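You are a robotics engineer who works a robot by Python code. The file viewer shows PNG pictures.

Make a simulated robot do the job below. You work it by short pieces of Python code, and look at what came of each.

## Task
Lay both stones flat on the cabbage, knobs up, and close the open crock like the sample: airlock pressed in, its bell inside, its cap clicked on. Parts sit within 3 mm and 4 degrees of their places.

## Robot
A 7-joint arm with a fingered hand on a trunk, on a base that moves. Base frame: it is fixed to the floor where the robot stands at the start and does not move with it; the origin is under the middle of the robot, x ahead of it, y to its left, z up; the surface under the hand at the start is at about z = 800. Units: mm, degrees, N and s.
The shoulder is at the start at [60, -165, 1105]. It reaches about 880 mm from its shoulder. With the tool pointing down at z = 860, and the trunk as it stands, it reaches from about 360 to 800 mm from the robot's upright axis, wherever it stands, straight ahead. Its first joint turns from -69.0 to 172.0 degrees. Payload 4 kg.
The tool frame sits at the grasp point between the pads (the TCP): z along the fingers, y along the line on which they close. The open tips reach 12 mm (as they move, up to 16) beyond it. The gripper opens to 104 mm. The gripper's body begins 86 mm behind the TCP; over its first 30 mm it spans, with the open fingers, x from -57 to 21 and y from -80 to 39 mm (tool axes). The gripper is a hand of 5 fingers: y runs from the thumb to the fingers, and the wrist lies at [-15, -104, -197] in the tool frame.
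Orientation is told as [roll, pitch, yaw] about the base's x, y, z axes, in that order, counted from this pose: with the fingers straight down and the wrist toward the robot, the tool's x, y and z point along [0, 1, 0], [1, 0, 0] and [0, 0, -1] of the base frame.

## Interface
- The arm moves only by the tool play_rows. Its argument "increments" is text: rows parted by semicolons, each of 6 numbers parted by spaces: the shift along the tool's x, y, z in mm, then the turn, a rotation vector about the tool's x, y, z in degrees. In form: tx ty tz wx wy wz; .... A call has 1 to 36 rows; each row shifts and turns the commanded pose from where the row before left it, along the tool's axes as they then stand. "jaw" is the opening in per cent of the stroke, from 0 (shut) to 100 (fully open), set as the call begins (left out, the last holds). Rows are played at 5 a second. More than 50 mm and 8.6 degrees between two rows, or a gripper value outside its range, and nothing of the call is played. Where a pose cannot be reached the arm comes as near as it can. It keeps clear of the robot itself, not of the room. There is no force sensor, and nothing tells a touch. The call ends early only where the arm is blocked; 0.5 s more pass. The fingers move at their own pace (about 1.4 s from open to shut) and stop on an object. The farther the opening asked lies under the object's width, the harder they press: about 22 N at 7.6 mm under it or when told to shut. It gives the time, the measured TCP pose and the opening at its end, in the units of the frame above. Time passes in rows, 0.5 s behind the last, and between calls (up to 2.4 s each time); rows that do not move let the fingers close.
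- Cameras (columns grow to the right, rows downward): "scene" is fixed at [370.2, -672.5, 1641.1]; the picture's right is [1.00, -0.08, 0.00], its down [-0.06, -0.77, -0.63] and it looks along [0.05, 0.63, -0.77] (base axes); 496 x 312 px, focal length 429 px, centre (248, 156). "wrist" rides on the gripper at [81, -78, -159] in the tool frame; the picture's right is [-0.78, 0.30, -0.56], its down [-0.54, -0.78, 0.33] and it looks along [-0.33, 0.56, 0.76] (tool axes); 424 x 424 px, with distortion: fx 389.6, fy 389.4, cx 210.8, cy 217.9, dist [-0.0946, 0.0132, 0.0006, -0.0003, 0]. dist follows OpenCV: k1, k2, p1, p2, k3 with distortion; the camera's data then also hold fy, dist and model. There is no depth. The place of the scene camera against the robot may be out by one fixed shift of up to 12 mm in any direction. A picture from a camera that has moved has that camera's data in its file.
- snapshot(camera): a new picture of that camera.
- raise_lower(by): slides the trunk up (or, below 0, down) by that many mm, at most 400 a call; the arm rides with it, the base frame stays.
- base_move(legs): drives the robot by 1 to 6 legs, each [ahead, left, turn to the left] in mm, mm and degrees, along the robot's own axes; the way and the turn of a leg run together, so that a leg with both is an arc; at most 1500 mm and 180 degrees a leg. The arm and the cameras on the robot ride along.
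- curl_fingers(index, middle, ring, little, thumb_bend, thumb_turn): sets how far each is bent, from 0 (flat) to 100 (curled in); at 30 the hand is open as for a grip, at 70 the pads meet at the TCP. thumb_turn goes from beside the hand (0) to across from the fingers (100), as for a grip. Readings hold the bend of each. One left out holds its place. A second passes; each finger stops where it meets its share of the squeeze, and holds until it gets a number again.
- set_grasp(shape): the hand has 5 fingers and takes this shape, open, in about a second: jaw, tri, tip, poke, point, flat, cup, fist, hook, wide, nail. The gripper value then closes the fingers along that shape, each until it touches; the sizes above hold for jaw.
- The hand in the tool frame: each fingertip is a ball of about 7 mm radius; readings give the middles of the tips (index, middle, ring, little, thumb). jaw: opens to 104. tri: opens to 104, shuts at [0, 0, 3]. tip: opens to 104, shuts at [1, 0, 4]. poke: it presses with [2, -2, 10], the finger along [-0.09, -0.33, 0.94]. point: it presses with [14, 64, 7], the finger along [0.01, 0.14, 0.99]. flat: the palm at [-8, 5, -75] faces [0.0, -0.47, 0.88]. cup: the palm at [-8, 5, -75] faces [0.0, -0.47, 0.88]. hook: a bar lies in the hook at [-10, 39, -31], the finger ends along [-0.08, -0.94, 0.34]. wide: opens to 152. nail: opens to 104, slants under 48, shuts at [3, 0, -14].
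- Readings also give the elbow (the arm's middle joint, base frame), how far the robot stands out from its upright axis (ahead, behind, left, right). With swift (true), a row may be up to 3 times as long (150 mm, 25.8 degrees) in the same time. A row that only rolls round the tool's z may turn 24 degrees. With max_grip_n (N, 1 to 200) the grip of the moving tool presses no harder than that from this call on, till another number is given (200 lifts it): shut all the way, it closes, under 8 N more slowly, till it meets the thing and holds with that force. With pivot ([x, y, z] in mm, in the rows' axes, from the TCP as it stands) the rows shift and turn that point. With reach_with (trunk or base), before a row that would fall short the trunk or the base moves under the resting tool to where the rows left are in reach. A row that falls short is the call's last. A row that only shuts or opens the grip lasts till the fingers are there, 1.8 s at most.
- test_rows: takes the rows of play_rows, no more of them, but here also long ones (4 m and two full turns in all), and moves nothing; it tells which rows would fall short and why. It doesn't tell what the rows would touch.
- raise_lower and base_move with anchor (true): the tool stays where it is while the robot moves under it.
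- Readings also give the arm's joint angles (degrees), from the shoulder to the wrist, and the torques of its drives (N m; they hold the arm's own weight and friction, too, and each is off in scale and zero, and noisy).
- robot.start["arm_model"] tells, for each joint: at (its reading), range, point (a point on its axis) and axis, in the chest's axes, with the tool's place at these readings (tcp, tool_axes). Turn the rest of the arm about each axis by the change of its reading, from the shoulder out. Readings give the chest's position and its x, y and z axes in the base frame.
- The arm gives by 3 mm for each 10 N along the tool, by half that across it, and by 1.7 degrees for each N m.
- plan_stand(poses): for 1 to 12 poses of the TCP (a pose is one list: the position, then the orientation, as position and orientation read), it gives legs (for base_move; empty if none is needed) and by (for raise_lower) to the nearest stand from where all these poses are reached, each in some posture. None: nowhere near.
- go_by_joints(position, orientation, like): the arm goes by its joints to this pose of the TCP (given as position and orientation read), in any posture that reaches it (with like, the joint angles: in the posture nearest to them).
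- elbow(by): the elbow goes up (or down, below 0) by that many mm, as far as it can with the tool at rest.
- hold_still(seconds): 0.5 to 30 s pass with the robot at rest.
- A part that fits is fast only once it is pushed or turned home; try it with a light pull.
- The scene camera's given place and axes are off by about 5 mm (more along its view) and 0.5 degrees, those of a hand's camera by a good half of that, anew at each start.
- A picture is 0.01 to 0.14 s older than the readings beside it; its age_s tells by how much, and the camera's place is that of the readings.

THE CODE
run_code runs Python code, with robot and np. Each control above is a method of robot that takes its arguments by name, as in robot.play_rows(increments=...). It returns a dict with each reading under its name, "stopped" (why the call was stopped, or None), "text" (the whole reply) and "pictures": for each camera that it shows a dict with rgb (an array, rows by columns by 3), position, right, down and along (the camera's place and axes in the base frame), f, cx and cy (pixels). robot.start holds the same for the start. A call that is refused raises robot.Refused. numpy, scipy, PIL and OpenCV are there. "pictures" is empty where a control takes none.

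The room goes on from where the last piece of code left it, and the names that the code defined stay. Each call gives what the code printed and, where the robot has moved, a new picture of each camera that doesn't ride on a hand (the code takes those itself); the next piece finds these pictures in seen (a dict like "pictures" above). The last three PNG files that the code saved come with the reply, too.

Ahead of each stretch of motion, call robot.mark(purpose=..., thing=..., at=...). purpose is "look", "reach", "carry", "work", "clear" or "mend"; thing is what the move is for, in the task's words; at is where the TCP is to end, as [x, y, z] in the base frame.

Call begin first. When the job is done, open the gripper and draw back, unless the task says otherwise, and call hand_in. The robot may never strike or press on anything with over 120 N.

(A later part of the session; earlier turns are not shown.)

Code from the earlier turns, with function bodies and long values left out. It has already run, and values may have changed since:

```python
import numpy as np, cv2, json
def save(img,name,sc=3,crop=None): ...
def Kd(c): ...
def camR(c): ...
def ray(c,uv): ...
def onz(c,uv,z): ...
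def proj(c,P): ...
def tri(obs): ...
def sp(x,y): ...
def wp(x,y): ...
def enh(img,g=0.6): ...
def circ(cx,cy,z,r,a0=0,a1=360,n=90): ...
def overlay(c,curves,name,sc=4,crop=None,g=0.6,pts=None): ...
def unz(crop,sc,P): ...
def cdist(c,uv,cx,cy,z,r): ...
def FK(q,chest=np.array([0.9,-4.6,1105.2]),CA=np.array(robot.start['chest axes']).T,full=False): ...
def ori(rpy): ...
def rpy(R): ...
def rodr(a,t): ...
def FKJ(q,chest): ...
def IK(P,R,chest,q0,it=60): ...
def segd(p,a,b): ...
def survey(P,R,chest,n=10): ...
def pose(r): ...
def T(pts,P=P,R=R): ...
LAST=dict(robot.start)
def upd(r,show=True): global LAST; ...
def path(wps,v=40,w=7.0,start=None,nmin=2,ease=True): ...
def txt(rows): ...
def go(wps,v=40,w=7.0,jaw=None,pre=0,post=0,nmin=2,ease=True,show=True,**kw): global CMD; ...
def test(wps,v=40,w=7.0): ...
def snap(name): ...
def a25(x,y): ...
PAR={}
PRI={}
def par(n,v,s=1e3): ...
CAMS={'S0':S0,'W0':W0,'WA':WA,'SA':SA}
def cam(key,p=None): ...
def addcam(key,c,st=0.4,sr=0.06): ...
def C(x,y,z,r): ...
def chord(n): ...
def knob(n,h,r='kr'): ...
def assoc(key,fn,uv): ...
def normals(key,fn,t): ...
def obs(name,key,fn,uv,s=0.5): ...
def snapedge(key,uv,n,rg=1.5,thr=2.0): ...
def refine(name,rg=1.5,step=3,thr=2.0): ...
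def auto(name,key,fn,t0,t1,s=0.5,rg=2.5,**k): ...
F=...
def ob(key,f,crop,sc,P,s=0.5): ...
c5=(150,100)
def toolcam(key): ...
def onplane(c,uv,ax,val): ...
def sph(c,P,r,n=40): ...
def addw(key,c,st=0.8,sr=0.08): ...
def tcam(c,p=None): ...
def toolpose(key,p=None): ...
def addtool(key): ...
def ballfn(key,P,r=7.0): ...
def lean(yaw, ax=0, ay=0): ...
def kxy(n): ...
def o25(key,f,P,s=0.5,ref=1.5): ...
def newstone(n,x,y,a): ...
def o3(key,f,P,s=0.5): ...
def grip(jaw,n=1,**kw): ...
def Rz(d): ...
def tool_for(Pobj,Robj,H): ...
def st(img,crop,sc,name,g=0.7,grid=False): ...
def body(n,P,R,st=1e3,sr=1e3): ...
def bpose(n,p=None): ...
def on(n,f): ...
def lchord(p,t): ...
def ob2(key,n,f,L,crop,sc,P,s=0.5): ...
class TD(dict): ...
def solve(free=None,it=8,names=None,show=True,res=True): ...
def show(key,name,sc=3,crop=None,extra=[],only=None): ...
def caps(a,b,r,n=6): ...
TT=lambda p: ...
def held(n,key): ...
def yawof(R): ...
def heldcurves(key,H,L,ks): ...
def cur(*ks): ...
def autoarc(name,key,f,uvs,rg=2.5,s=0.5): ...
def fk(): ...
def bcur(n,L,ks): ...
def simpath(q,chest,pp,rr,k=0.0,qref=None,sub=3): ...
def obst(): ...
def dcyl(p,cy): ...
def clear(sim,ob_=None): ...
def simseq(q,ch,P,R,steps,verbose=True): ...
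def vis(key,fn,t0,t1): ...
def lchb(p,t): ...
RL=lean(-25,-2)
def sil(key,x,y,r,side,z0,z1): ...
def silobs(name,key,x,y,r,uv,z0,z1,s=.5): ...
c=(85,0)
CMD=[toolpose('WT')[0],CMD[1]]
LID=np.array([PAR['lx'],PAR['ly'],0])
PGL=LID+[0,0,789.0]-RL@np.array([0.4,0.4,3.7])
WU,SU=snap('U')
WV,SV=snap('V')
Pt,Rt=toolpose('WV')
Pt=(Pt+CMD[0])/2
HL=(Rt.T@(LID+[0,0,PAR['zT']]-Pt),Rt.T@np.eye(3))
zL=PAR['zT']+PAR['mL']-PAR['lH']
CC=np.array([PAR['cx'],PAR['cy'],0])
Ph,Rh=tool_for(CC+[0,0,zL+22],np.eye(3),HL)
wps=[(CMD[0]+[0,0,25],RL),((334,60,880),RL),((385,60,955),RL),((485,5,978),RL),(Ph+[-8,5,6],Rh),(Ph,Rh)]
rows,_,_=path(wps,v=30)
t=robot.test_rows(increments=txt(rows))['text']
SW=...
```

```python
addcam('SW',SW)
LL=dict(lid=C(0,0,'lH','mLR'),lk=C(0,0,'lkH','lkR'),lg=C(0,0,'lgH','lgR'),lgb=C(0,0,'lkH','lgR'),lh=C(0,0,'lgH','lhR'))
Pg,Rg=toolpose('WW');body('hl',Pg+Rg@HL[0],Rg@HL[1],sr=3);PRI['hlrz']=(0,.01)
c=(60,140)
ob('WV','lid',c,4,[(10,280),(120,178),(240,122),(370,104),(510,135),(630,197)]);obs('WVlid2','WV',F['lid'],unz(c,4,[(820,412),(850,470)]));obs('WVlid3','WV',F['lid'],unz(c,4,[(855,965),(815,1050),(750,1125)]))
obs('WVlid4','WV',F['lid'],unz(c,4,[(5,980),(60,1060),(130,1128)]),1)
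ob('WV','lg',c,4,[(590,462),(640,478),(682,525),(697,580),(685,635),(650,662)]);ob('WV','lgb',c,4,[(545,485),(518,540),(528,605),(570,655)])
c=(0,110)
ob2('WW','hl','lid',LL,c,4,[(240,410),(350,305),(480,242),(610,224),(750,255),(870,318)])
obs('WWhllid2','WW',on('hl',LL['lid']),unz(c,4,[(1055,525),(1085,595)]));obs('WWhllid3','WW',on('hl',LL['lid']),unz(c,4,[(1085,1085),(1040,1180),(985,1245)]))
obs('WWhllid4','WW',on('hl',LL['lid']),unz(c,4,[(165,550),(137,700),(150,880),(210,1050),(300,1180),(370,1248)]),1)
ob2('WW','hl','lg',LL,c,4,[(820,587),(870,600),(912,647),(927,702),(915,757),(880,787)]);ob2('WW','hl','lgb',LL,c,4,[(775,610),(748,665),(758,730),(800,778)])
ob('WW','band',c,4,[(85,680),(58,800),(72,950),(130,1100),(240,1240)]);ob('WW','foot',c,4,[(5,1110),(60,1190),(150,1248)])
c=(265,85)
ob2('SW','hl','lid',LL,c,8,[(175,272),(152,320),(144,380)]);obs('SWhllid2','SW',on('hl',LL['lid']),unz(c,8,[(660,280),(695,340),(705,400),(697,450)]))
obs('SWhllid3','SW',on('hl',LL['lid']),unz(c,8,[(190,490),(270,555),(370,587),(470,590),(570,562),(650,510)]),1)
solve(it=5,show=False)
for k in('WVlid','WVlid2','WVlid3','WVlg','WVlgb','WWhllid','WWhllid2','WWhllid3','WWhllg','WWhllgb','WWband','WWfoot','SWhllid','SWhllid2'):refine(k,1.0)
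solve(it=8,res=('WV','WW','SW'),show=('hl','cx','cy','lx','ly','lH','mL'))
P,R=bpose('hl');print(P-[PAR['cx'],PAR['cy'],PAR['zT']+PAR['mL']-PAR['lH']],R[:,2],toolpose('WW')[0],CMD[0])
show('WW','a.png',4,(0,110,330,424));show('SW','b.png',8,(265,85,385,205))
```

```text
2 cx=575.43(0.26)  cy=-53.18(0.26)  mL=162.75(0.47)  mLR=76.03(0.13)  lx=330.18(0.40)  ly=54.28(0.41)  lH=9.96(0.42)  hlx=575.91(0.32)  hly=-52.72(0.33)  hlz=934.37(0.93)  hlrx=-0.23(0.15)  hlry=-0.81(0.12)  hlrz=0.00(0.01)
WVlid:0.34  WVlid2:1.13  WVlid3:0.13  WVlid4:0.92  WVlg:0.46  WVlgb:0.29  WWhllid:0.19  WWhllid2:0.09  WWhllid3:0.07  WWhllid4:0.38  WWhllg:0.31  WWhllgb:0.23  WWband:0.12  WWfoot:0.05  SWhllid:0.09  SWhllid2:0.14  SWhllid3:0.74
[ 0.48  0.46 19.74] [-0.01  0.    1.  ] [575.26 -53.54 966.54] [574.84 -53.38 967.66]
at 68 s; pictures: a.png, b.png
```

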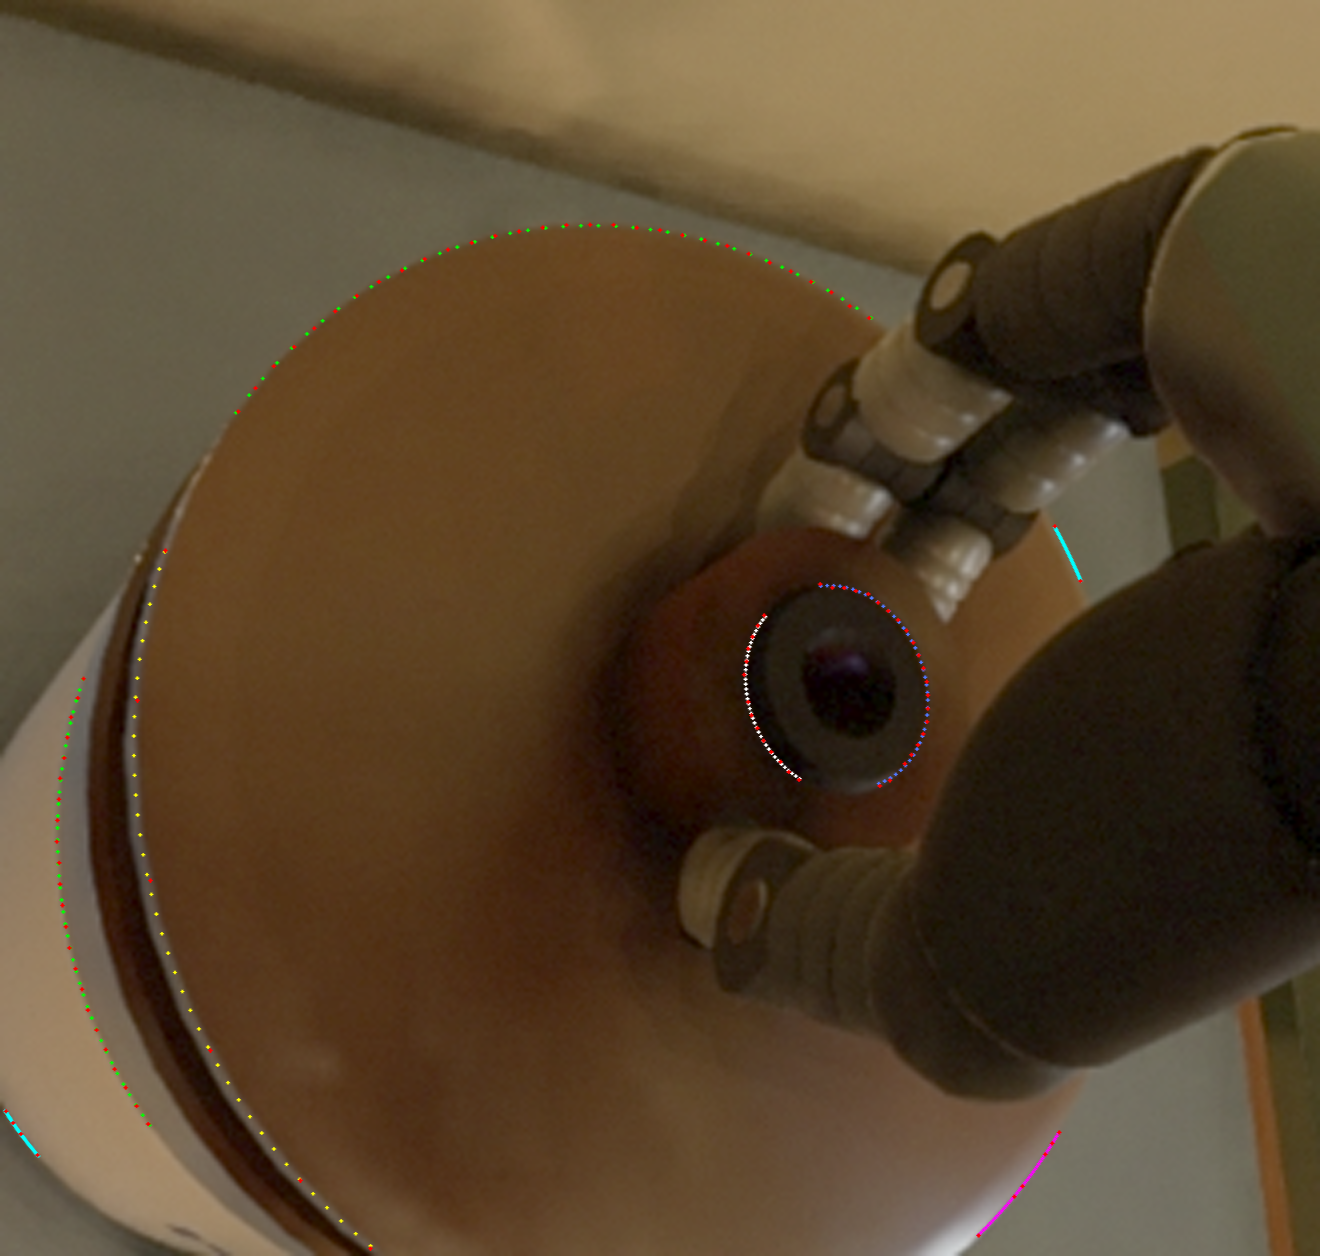

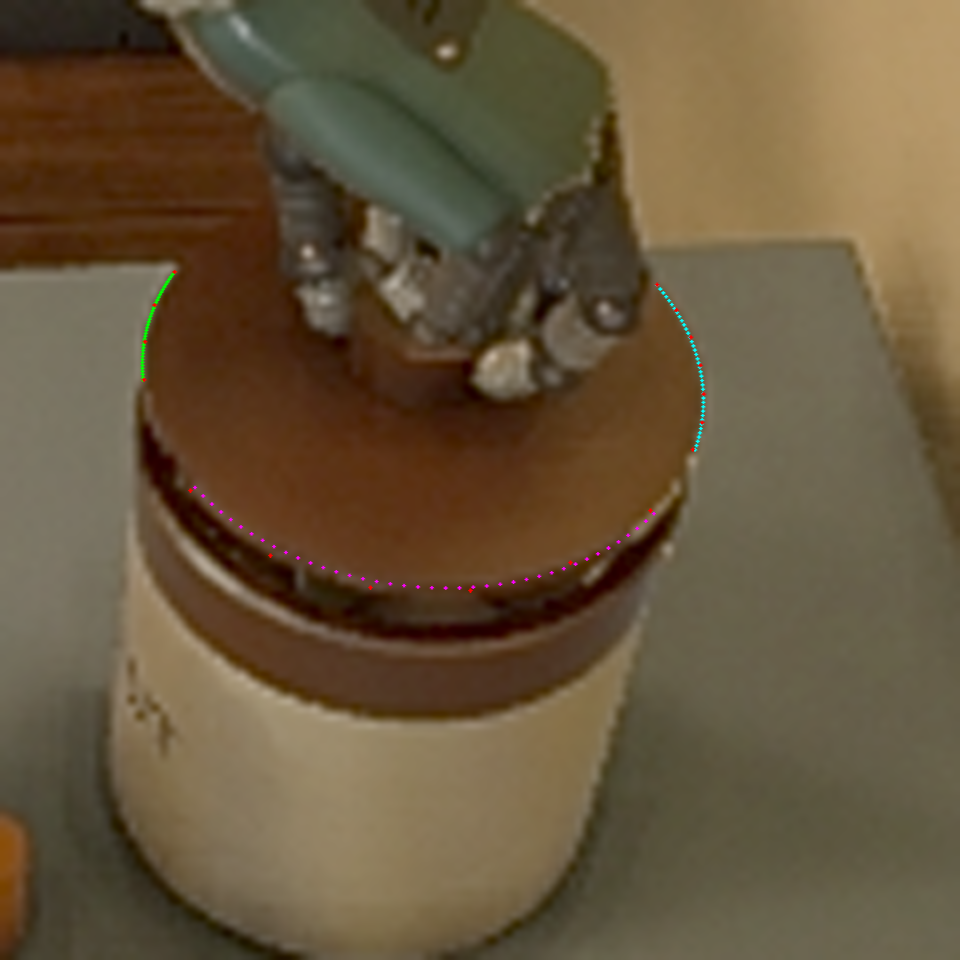

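```python
HL=held('hl','WW');CMD=list(toolpose('WW'));z0=fk()
CC=np.array([PAR['cx'],PAR['cy'],0]);zL=PAR['zT']+PAR['mL']-PAR['lH']
p1=tool_for(CC+[0,0,zL+10],np.eye(3),HL);p2=tool_for(CC+[0,0,zL-3.5],np.eye(3),HL)
go([p1,p2],v=5,w=1)
print(fk()-z0)
WX,SX=snap('X');addw('WX',WX);addcam('SX',SX)
body('gl',CC+[0,0,zL],np.eye(3),sr=3);PRI['glrz']=(0,.01)
overlay(cam('WX'),bcur('gl',LL,('lid','lg','lk'))+cur('band'),'a.png',4,(0,110,330,424));overlay(cam('SX'),bcur('gl',LL,('lid',))+cur('mlid'),'b.png',6,(160,85,385,235))
```

```text
stopped None | pos [575.0, -54.0, 946.2] ori [-0.2, -1.6, -25.1] w 28.9 | q [23.9, 54.0, -33.9, 85.2, 28.1, -55.5, 51.1] elbow [154.9, -82.0, 1192.9] chest [1.1, 345.4, 1376.6]
   tips [[10.0, 23.0, 3.2], [-8.5, 22.1, 4.2], [-25.1, -4.1, -65.8], [-36.5, -5.6, -70.4], [1.2, -24.8, 2.9]] bend [58.0, 59.0, 100.0, 100.0, 57.0, 100.0] tq [11.66, 8.96, 7.18, 3.01, -0.52, 0.51, 0.03]
   err [-0.21  0.15  2.9 ] [-0.13 -0.31 -0.08]
[ -0.05  -0.76 -21.43]
at 70 s; pictures: scene, a.png, b.png
```

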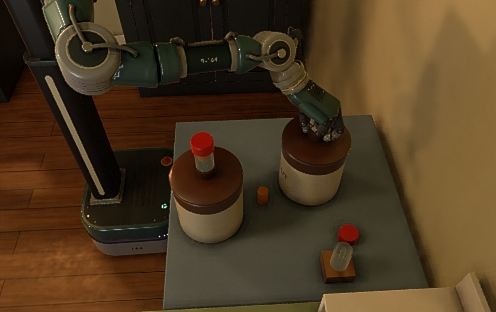

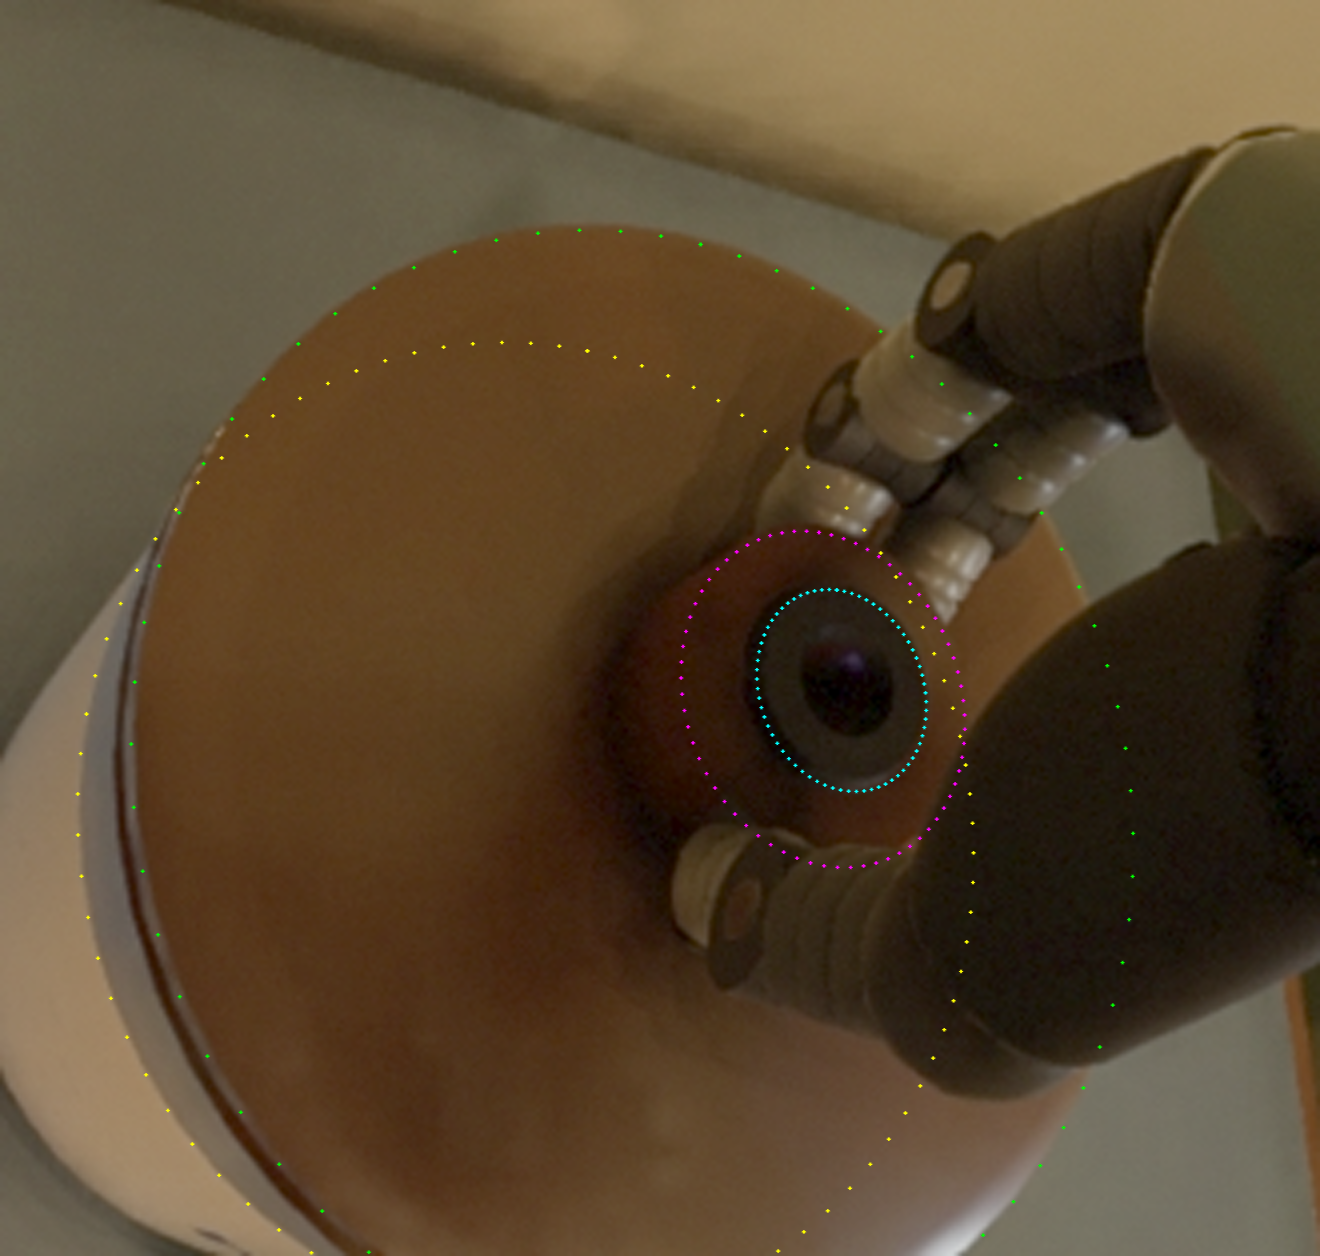

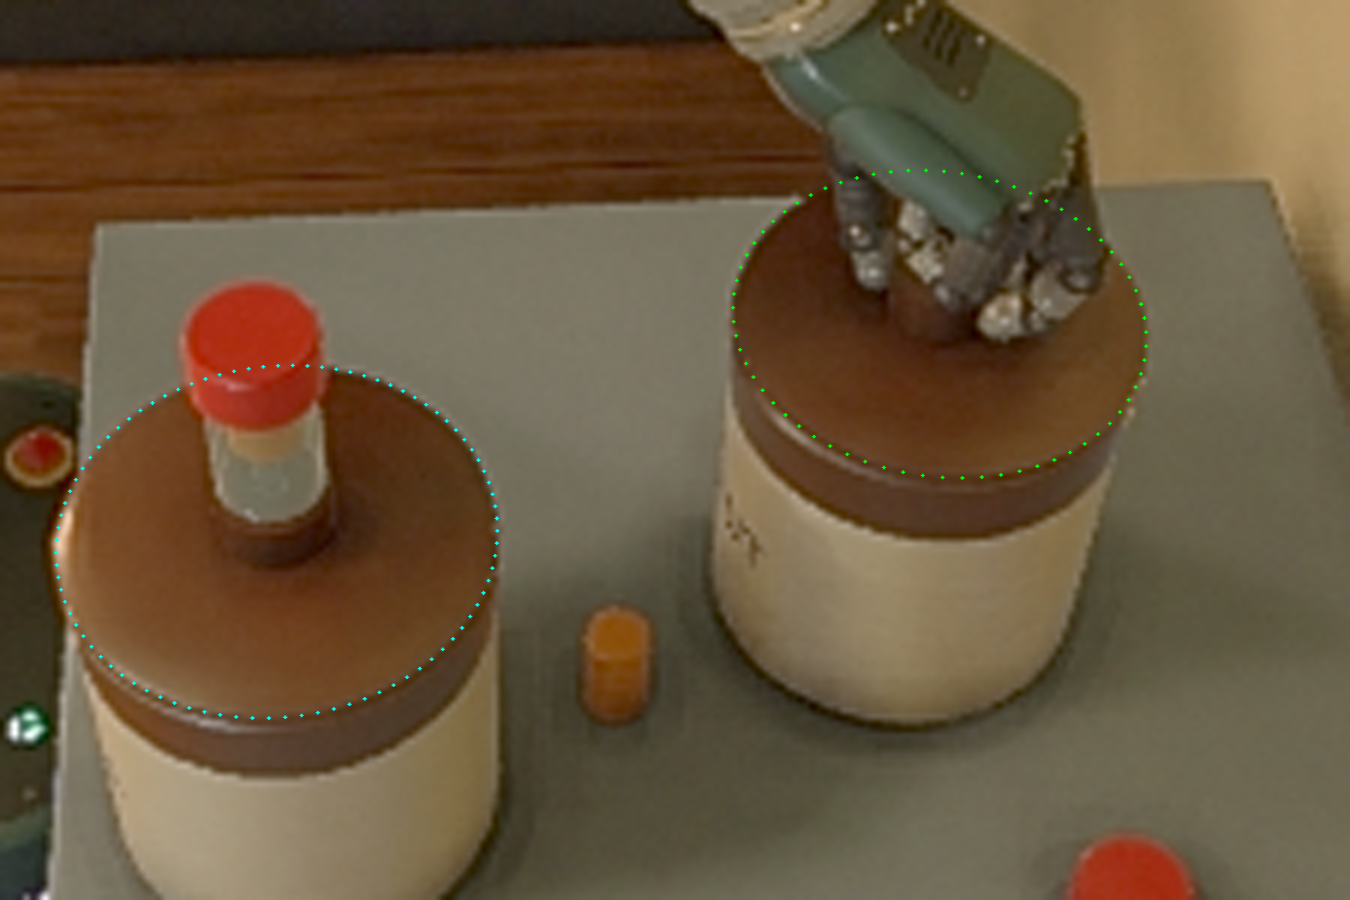

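```python
robot.mark(purpose='clear',thing='lid',at=[575,-53,1000])
Rk=CMD[1];P_=CMD[0].copy()
go([(P_+[0,0,3],Rk)],jaw=60,nmin=2,ease=False,post=1,show=False)
go([(P_+[0,0,30],Rk),(P_+[3,-6,56],Rk)],v=20)
WY,SY=snap('Y');addw('WY',WY);addcam('SY',SY)
def autovis(name,key,fn,uvs,rg=2.0,s=.5): obs(name,key,fn,uvs,s);refine(name,rg)
overlay(cam('WY'),bcur('gl',LL,('lid','lg','lk'))+cur('band'),'a.png',4,(0,150,320,424));save(enh(SY,.5),'b.png',8,(265,85,385,205))
AIR=np.array([PAR['ax'],PAR['ay'],0]);BELL=np.array([PAR['bx'],PAR['by'],0]);CAP=np.array([PAR['px'],PAR['py'],0])
_ob=obst
def obst():
    zT=PAR['zT'];return {'crock':(PAR['cx'],PAR['cy'],76.5,zT+166),'collar':(PAR['cx'],PAR['cy'],21,zT+192),'sample':(PAR['mx'],PAR['my'],76.5,zT+166),'scap':(PAR['mx'],PAR['my'],22,zT+267),'shelf':(680,-545,150,890),'shelfc':(560,-420,30,890)}
for dB in(-240,-300):
  print(dB);Ra=lean(10,-2)
  simseq(LAST['joint angles'],LAST['chest position'],CMD[0],CMD[1],[('ride',[0,dB,0]),('ride',[0,0,-50]),('go',[(AIR+[0,0,900],Ra),(AIR+[0,0,840],Ra)]),('go',[(AIR+[0,0,900],Ra),((590,-220,1040),Ra),(CC+[0,0,1050],Ra),(CC+[0,0,1000],Ra)]),
   ('go',[(CC+[0,0,1050],Ra),((480,-130,1000),lean(85)),(BELL+[0,0,950],lean(108,0,-6)),(BELL+[0,0,803],lean(108,0,-6))]),('go',[(BELL+[0,0,1000],lean(108,0,-6)),(CC+[-30,-15,1070],lean(45)),(CC+[0,0,1030],lean(30))]),
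   ('go',[(CC+[0,0,1060],lean(30)),(CAP+[0,-10,1000],lean(20)),(CAP+[0,0,779],lean(10))]),('go',[(CAP+[0,0,1000],lean(10)),(CC+[0,0,1060],lean(10)),(CC+[0,0,1020],lean(10))])])
```

```text
stopped None | pos [576.6, -59.3, 999.5] ori [-0.2, -1.5, -25.1] w 63.9 | q [26.6, 57.4, -31.8, 89.8, 32.8, -61.3, 49.0] elbow [156.2, -94.6, 1210.7] chest [0.5, 346.2, 1375.5]
   tips [[8.8, 37.8, 4.5], [-8.4, 38.1, 4.6], [-25.0, -7.3, -55.9], [-36.6, -8.0, -61.6], [0.2, -39.7, 3.2]] bend [46.0, 46.0, 95.0, 96.0, 45.0, 99.0] tq [11.27, 9.14, 7.28, 3.05, -0.38, 0.35, 0.06]
   err [-1.61  0.85  0.2 ] [-0.09 -0.22 -0.08]
-240
   ride ([(75, 'hand', 'collar', 0), (93, 'hand', 'crock', 1), (125, 'fore', 'scap', 3)], 'jm 54', 'q', array([ 27.,  57., -32.,  90.,  33., -61.,  49.]), 'elb', array([ 161., -335., 1211.]))
   ride ([(101, 'hand', 'shelfc', 11), (114, 'hand', 'shelf', 11), (135, 'fore', 'scap', 11)], 'jm 54', 'q', array([ 27.,  57., -32.,  90.,  33., -61.,  49.]), 'elb', array([ 161., -335., 1161.]))
   go ([(61, 'hand', 'shelf', 8), (62, 'hand', 'shelfc', 8), (109, 'hand', 'crock', 8)], 'jm 55', 'q', array([ 30.,  50., -39.,  63.,  70., -35., -15.]), 'elb', array([ 185., -309., 1136.]))
   go ([(63, 'hand', 'shelf', 0), (68, 'hand', 'shelfc', 0), (69, 'hand', 'collar', 13)], 'jm 35', 'q', array([ 39.,  46., -45., 106.,  36., -69.,  36.]), 'elb', array([ 227., -288., 1142.]))
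   go ([(3, 'hand', 'crock', 21), (12, 'hand', 'sample', 21), (39, 'fore', 'scap', 21)], 'jm 35', 'q', array([  29.,   46.,  -49.,   75.,   94.,  -70., -104.]), 'elb', array([ 191., -287., 1114.]))
   go ([(3, 'hand', 'crock', 0), (17, 'hand', 'sample', 0), (41, 'hand', 'scap', 0)], 'jm 33', 'q', array([ 46.,  49., -46., 102.,  57., -66.,  10.]), 'elb', array([ 238., -300., 1170.]))
   go ([(4, 'hand', 'crock', 14), (46, 'fore', 'scap', 14), (52, 'hand', 'collar', 14)], 'jm 41', 'q', array([ 37.,  36., -45.,  48.,  62., -32., -13.]), 'elb', array([ 241., -241., 1106.]))
   go ([(16, 'hand', 'crock', 0), (52, 'hand', 'collar', 0), (54, 'fore', 'scap', 0)], 'jm 36', 'q', array([ 43.,  46., -46., 106.,  40., -73.,  35.]), 'elb', array([ 238., -289., 1154.]))
-300
   ride ([(78, 'hand', 'collar', 0), (93, 'hand', 'crock', 0), (125, 'fore', 'scap', 2)], 'jm 54', 'q', array([ 27.,  57., -32.,  90.,  33., -61.,  49.]), 'elb', array([ 161., -395., 1211.]))
   ride ([(81, 'hand', 'shelfc', 11), (86, 'hand', 'shelf', 11), (181, 'fore', 'scap', 11)], 'jm 54', 'q', array([ 27.,  57., -32.,  90.,  33., -61.,  49.]), 'elb', array([ 161., -395., 1161.]))
   go ([(61, 'hand', 'shelf', 8), (62, 'hand', 'shelfc', 8), (109, 'hand', 'crock', 8)], 'jm 54', 'q', array([ 29.,  49., -42.,  72.,  56., -36.,   2.]), 'elb', array([ 185., -363., 1129.]))
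   go ([(63, 'hand', 'shelf', 0), (68, 'hand', 'shelfc', 0), (69, 'hand', 'collar', 13)], 'jm 35', 'q', array([ 42.,  38., -49., 106.,  31., -74.,  40.]), 'elb', array([ 254., -311., 1127.]))
   go ([(3, 'hand', 'crock', 21), (12, 'hand', 'sample', 21), (41, 'hand', 'scap', 19)], 'jm 35', 'q', array([ 30.,  42., -53.,  79.,  90., -66., -96.]), 'elb', array([ 204., -330., 1104.]))
   go ([(3, 'hand', 'crock', 0), (17, 'hand', 'sample', 0), (41, 'hand', 'scap', 0)], 'jm 36', 'q', array([ 48.,  41., -49., 103.,  51., -69.,  17.]), 'elb', array([ 265., -328., 1157.]))
   go ([(4, 'hand', 'crock', 14), (52, 'hand', 'collar', 14), (74, 'fore', 'scap', 14)], 'jm 40', 'q', array([ 36.,  34., -48.,  55.,  49., -33.,   3.]), 'elb', array([ 241., -291., 1097.]))
   go ([(16, 'hand', 'crock', 0), (52, 'hand', 'collar', 0), (81, 'fore', 'scap', 0)], 'jm 32', 'q', array([ 45.,  38., -49., 106.,  34., -78.,  40.]), 'elb', array([ 266., -311., 1138.]))
at 73 s; pictures: scene, a.png, b.png
```

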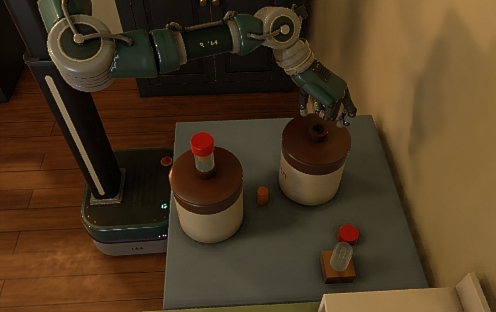

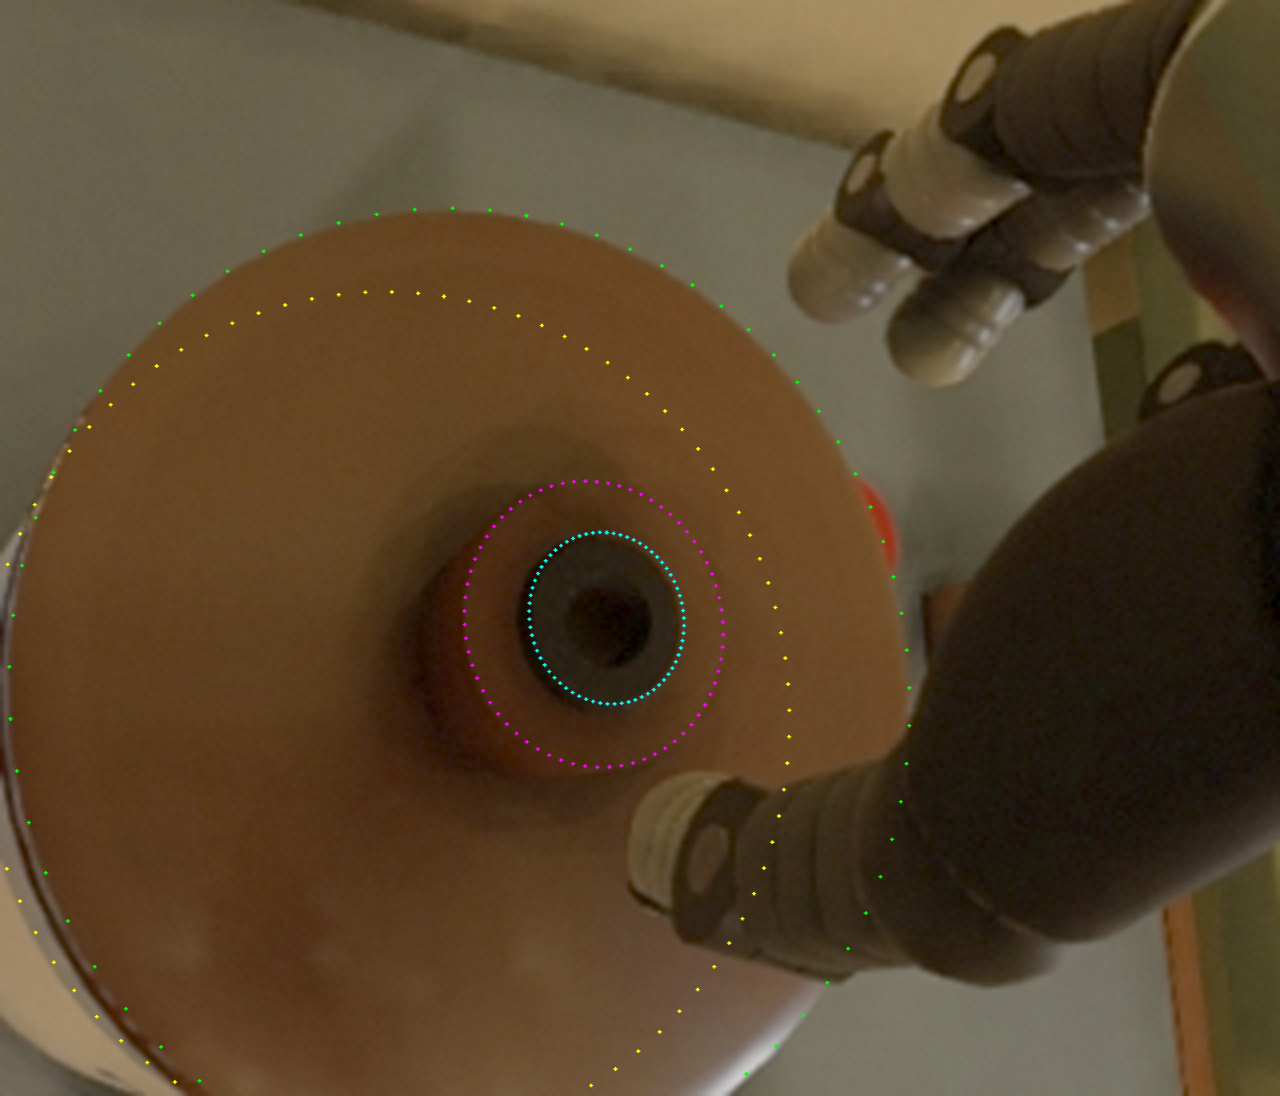

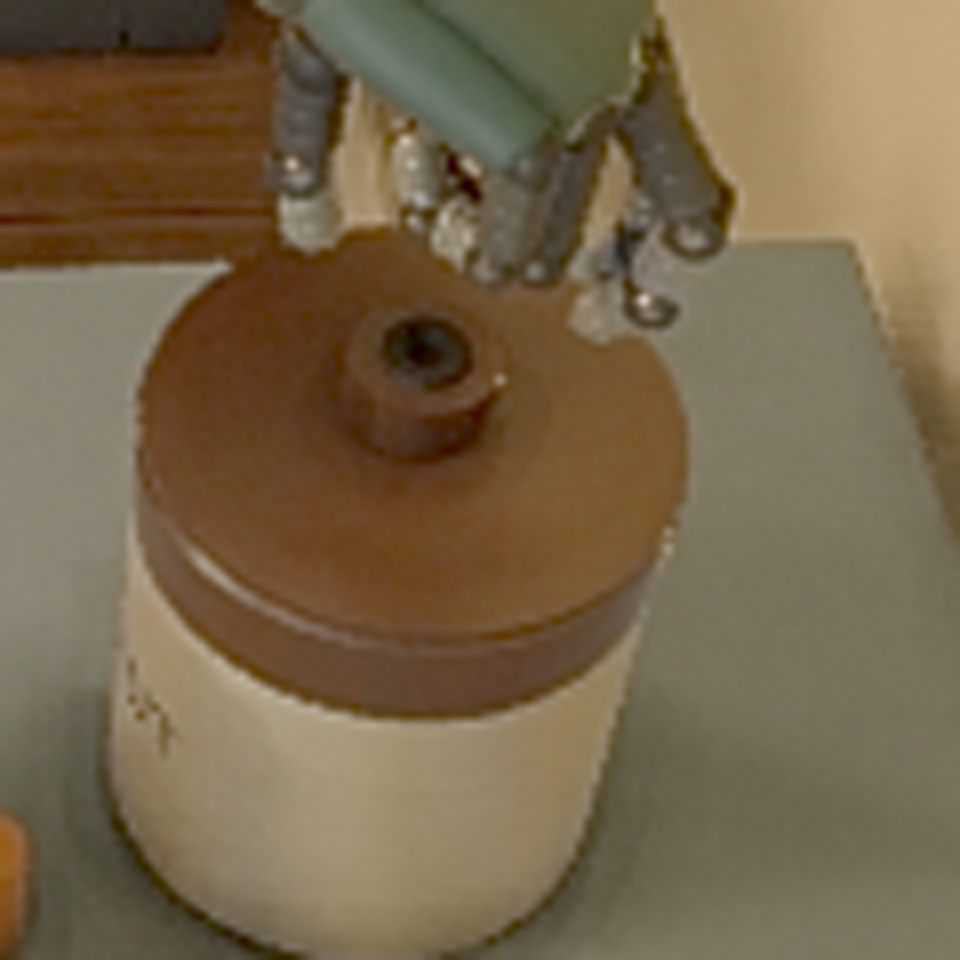

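```python
c=(0,150)
ob2('WY','gl','lid',LL,c,4,[(110,380),(230,275),(380,215),(520,218),(660,270),(780,365),(850,470)])
obs('WYgllid3','WY',on('gl',LL['lid']),unz(c,4,[(820,990),(780,1045),(730,1090)]))
obs('WYgllid4','WY',on('gl',LL['lid']),unz(c,4,[(25,560),(10,700),(35,840),(100,970),(195,1080)]),1)
ob2('WY','gl','lg',LL,c,4,[(600,533),(650,552),(680,600),(678,660),(645,697)]);ob2('WY','gl','lgb',LL,c,4,[(540,560),(519,615),(535,675),(570,703)])
ob('WY','band',c,4,[(8,890),(50,965),(110,1035),(165,1085)])
c=(265,85)
ob2('SY','gl','lid',LL,c,8,[(225,265),(170,325),(140,400)]);obs('SYgllid2','SY',on('gl',LL['lid']),unz(c,8,[(640,350),(680,410),(688,470)]))
obs('SYgllid3','SY',on('gl',LL['lid']),unz(c,8,[(180,525),(270,600),(370,632),(470,636),(570,607),(650,550)]),1)
ob2('SY','gl','lg',LL,c,8,[(380,345),(398,320),(430,313),(460,328),(472,355)],.7)
solve(it=4,show=False)
for k in('WYgllid','WYgllid3','WYgllg','WYgllgb','WYband','SYgllid','SYgllid2'):refine(k,1.0)
solve(it=8,res=('WY','SY'),show=('gl','cx','cy'))
P,R=bpose('gl');print('lid off',P-[PAR['cx'],PAR['cy'],PAR['zT']+PAR['mL']-PAR['lH']],R[:,2])
robot.mark(purpose='reach',thing='airlock',at=[597,-293,842])
upd(robot.base_move(legs=[[0,-238,0]]));print(LAST['robot x, y, heading'])
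WZ,SZ=snap('Z');addw('WZ',WZ)
upd(robot.raise_lower(by=-50))
CMD=list(pose(LAST))
WZ2,SZ2=snap('Z2');addw('WZ2',WZ2)
overlay(cam('WZ'),cur('at','ab','pt'),'a.png',2.5);overlay(cam('WZ2'),cur('at','ab','pt'),'b.png',2.5)
```

```text
2 cx=575.40(0.25)  cy=-53.17(0.26)  glx=575.51(0.36)  gly=-53.29(0.37)  glz=914.55(0.90)  glrx=-0.41(0.16)  glry=0.06(0.13)  glrz=-0.00(0.01)
WYgllid:0.21  WYgllid3:0.19  WYgllid4:1.31  WYgllg:0.26  WYgllgb:0.22  WYband:0.25  SYgllid:0.22  SYgllid2:0.11  SYgllid3:0.34  SYgllg:0.37
lid off [ 0.11 -0.12 -0.06] [0.   0.01 1.  ]
stopped None | pos [578.1, -296.4, 999.1] ori [-0.2, -1.5, -25.2] w 63.9 | q [26.6, 57.5, -31.8, 89.9, 32.9, -61.4, 48.9] elbow [159.8, -331.0, 1212.2] chest [-0.1, 109.7, 1376.2]
   tips [[8.8, 37.8, 4.5], [-8.4, 38.1, 4.6], [-25.0, -7.3, -55.9], [-36.6, -8.0, -61.6], [0.2, -39.7, 3.2]] bend [46.0, 46.0, 95.0, 96.0, 45.0, 99.0] tq [11.2, 8.78, 6.49, 2.21, -0.49, 0.3, 0.12]
[-1.5, 113.6, 0.2]
stopped None | pos [579.5, -296.6, 951.1] ori [-0.2, -1.7, -25.2] w 63.9 | q [26.9, 57.7, -32.1, 89.9, 33.0, -61.4, 49.1] elbow [158.1, -330.7, 1165.0] chest [0.5, 109.5, 1326.3]
   tips [[8.8, 37.8, 4.5], [-8.4, 38.1, 4.6], [-25.0, -7.3, -55.9], [-36.6, -8.0, -61.6], [0.2, -39.7, 3.2]] bend [46.0, 46.0, 95.0, 96.0, 45.0, 99.0] tq [11.36, 8.24, 6.6, 2.25, -0.57, 0.47, 0.0]
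at 76 s; pictures: scene, a.png, b.png
```

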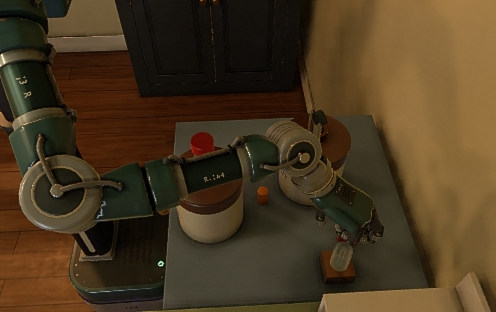

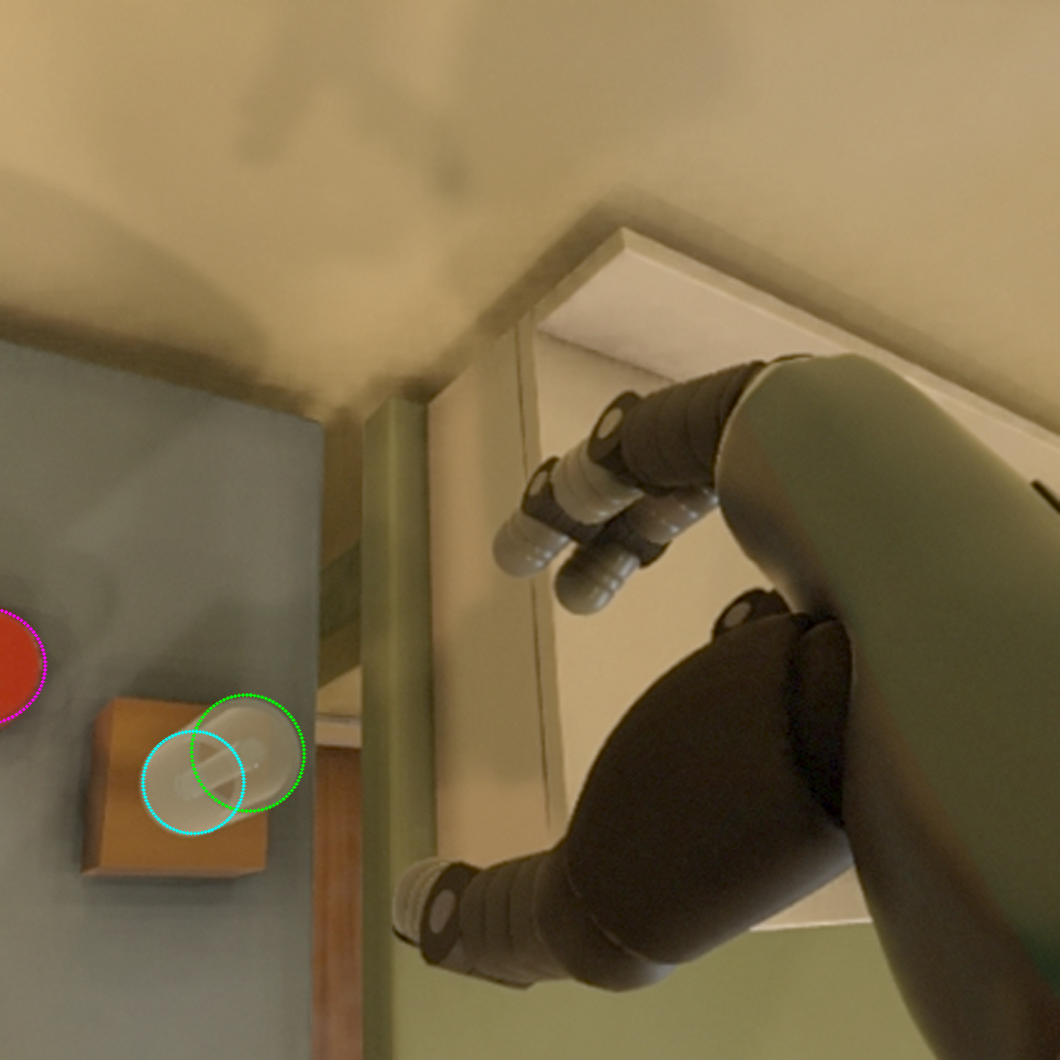

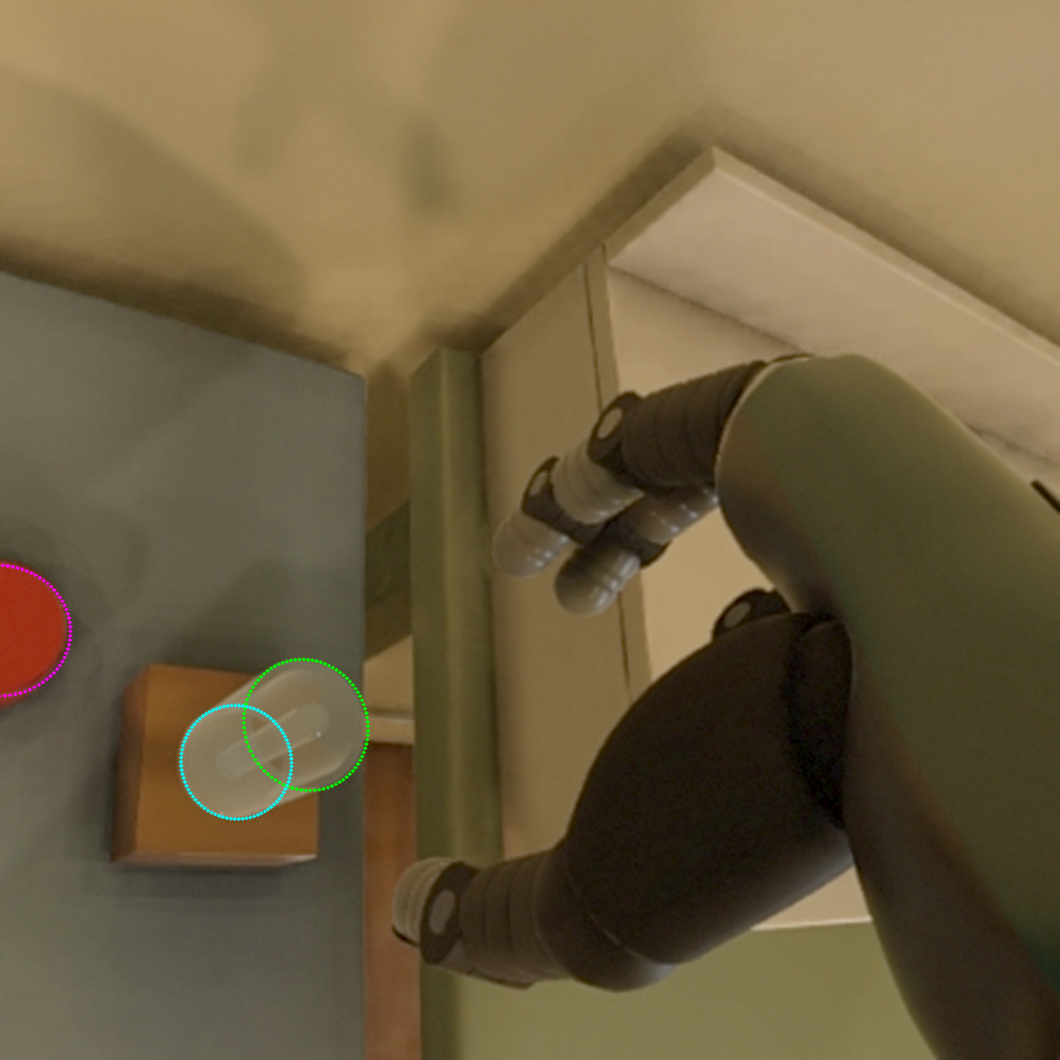

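```python
o25('WZ2','ab',[(205,714),(184,745),(184,785),(210,814),(245,819)]);o25('WZ2','at',[(270,668),(305,659),(345,676),(368,722),(355,765),(325,787)])
o25('WZ','ab',[(165,738),(146,765),(146,800),(168,828),(200,833)]);o25('WZ','at',[(218,703),(250,695),(285,710),(304,750),(293,790),(268,808)])
o25('WZ2','pt',[(8,563),(45,578),(68,620),(60,665)]);
for k in('WZ2ab','WZ2at','WZab','WZat','WZ2pt'):refine(k,1.5)
solve(it=6,res=('WZ',),show=('a','p','zT'))
AIR=np.array([PAR['ax'],PAR['ay'],0]);CMD=list(toolpose('WZ2'));print(CMD[0])
RA=lean(0,-2)
PGA=AIR+[0,0,PAR['zT']+PAR['ab']+PAR['aH']-17]-RA@np.array([0.3,0.0,3.7]);print(PGA)
wps=[(PGA+[-3,-1,62],lean(-6,-2)),(PGA+[0,0,32],RA),(PGA,RA)]
simseq(LAST['joint angles'],LAST['chest position'],CMD[0],CMD[1],[('go',wps)])
rows,_,_=path(wps,v=16,w=5)
t=robot.test_rows(increments=txt(rows))['text'];print(len(rows),t)
if 'every row is in reach' in t:
    go(wps,v=16,w=5)
    Wa,Sa=snap('a');addw('Wa',Wa)
    overlay(cam('Wa'),cur('at','ab','pt'),'a.png',4,(60,140,330,424));st(Wa,(110,200,290,380),6,'b.png')
```

```text
2 zT=761.66(0.73)  px=636.89(0.43)  py=-217.65(0.43)  pR=21.46(0.12)  pH=22.45(0.37)  ax=596.30(0.38)  ay=-293.09(0.41)  aR=18.62(0.06)  ab=33.62(0.60)  aH=58.63(0.45)
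WZ2ab:0.13  WZ2at:0.17  WZab:0.08  WZat:0.11  WZ2pt:0.12
[ 577.78 -296.5   951.91]
[ 596.17 -293.39  840.62]
   go ([(58, 'hand', 'shelf', 6), (60, 'hand', 'shelfc', 6), (95, 'hand', 'crock', 6)], 'jm 55', 'q', array([ 29.,  51., -40.,  66.,  56., -35.,   6.]), 'elb', array([ 181., -307., 1137.]))
10 every row is in reach
fingertips at the last pose, as now bent (base frame): [[634.0, -284.0, 836.0], [634.0, -301.0, 836.0], [587.0, -318.0, 894.0], [585.0, -329.0, 900.0], [556.0, -293.0, 834.0]]
stopped None | pos [596.7, -293.0, 839.0] ori [0.0, -1.8, 0.3] w 63.9 | q [28.5, 50.5, -39.3, 66.1, 55.9, -34.8, 5.2] elbow [178.5, -302.4, 1137.0] chest [0.9, 109.5, 1326.3]
   tips [[8.8, 37.8, 4.5], [-8.4, 38.1, 4.6], [-25.0, -7.3, -55.9], [-36.6, -8.0, -61.6], [0.2, -39.7, 3.2]] bend [46.0, 46.0, 95.0, 96.0, 45.0, 99.0] tq [12.45, 8.59, 5.15, 2.13, -0.06, 0.73, -0.08]
   err [ 0.53  0.39 -1.62] [-0.   0.2  0.3]
at 79 s; pictures: scene, a.png, b.png
```

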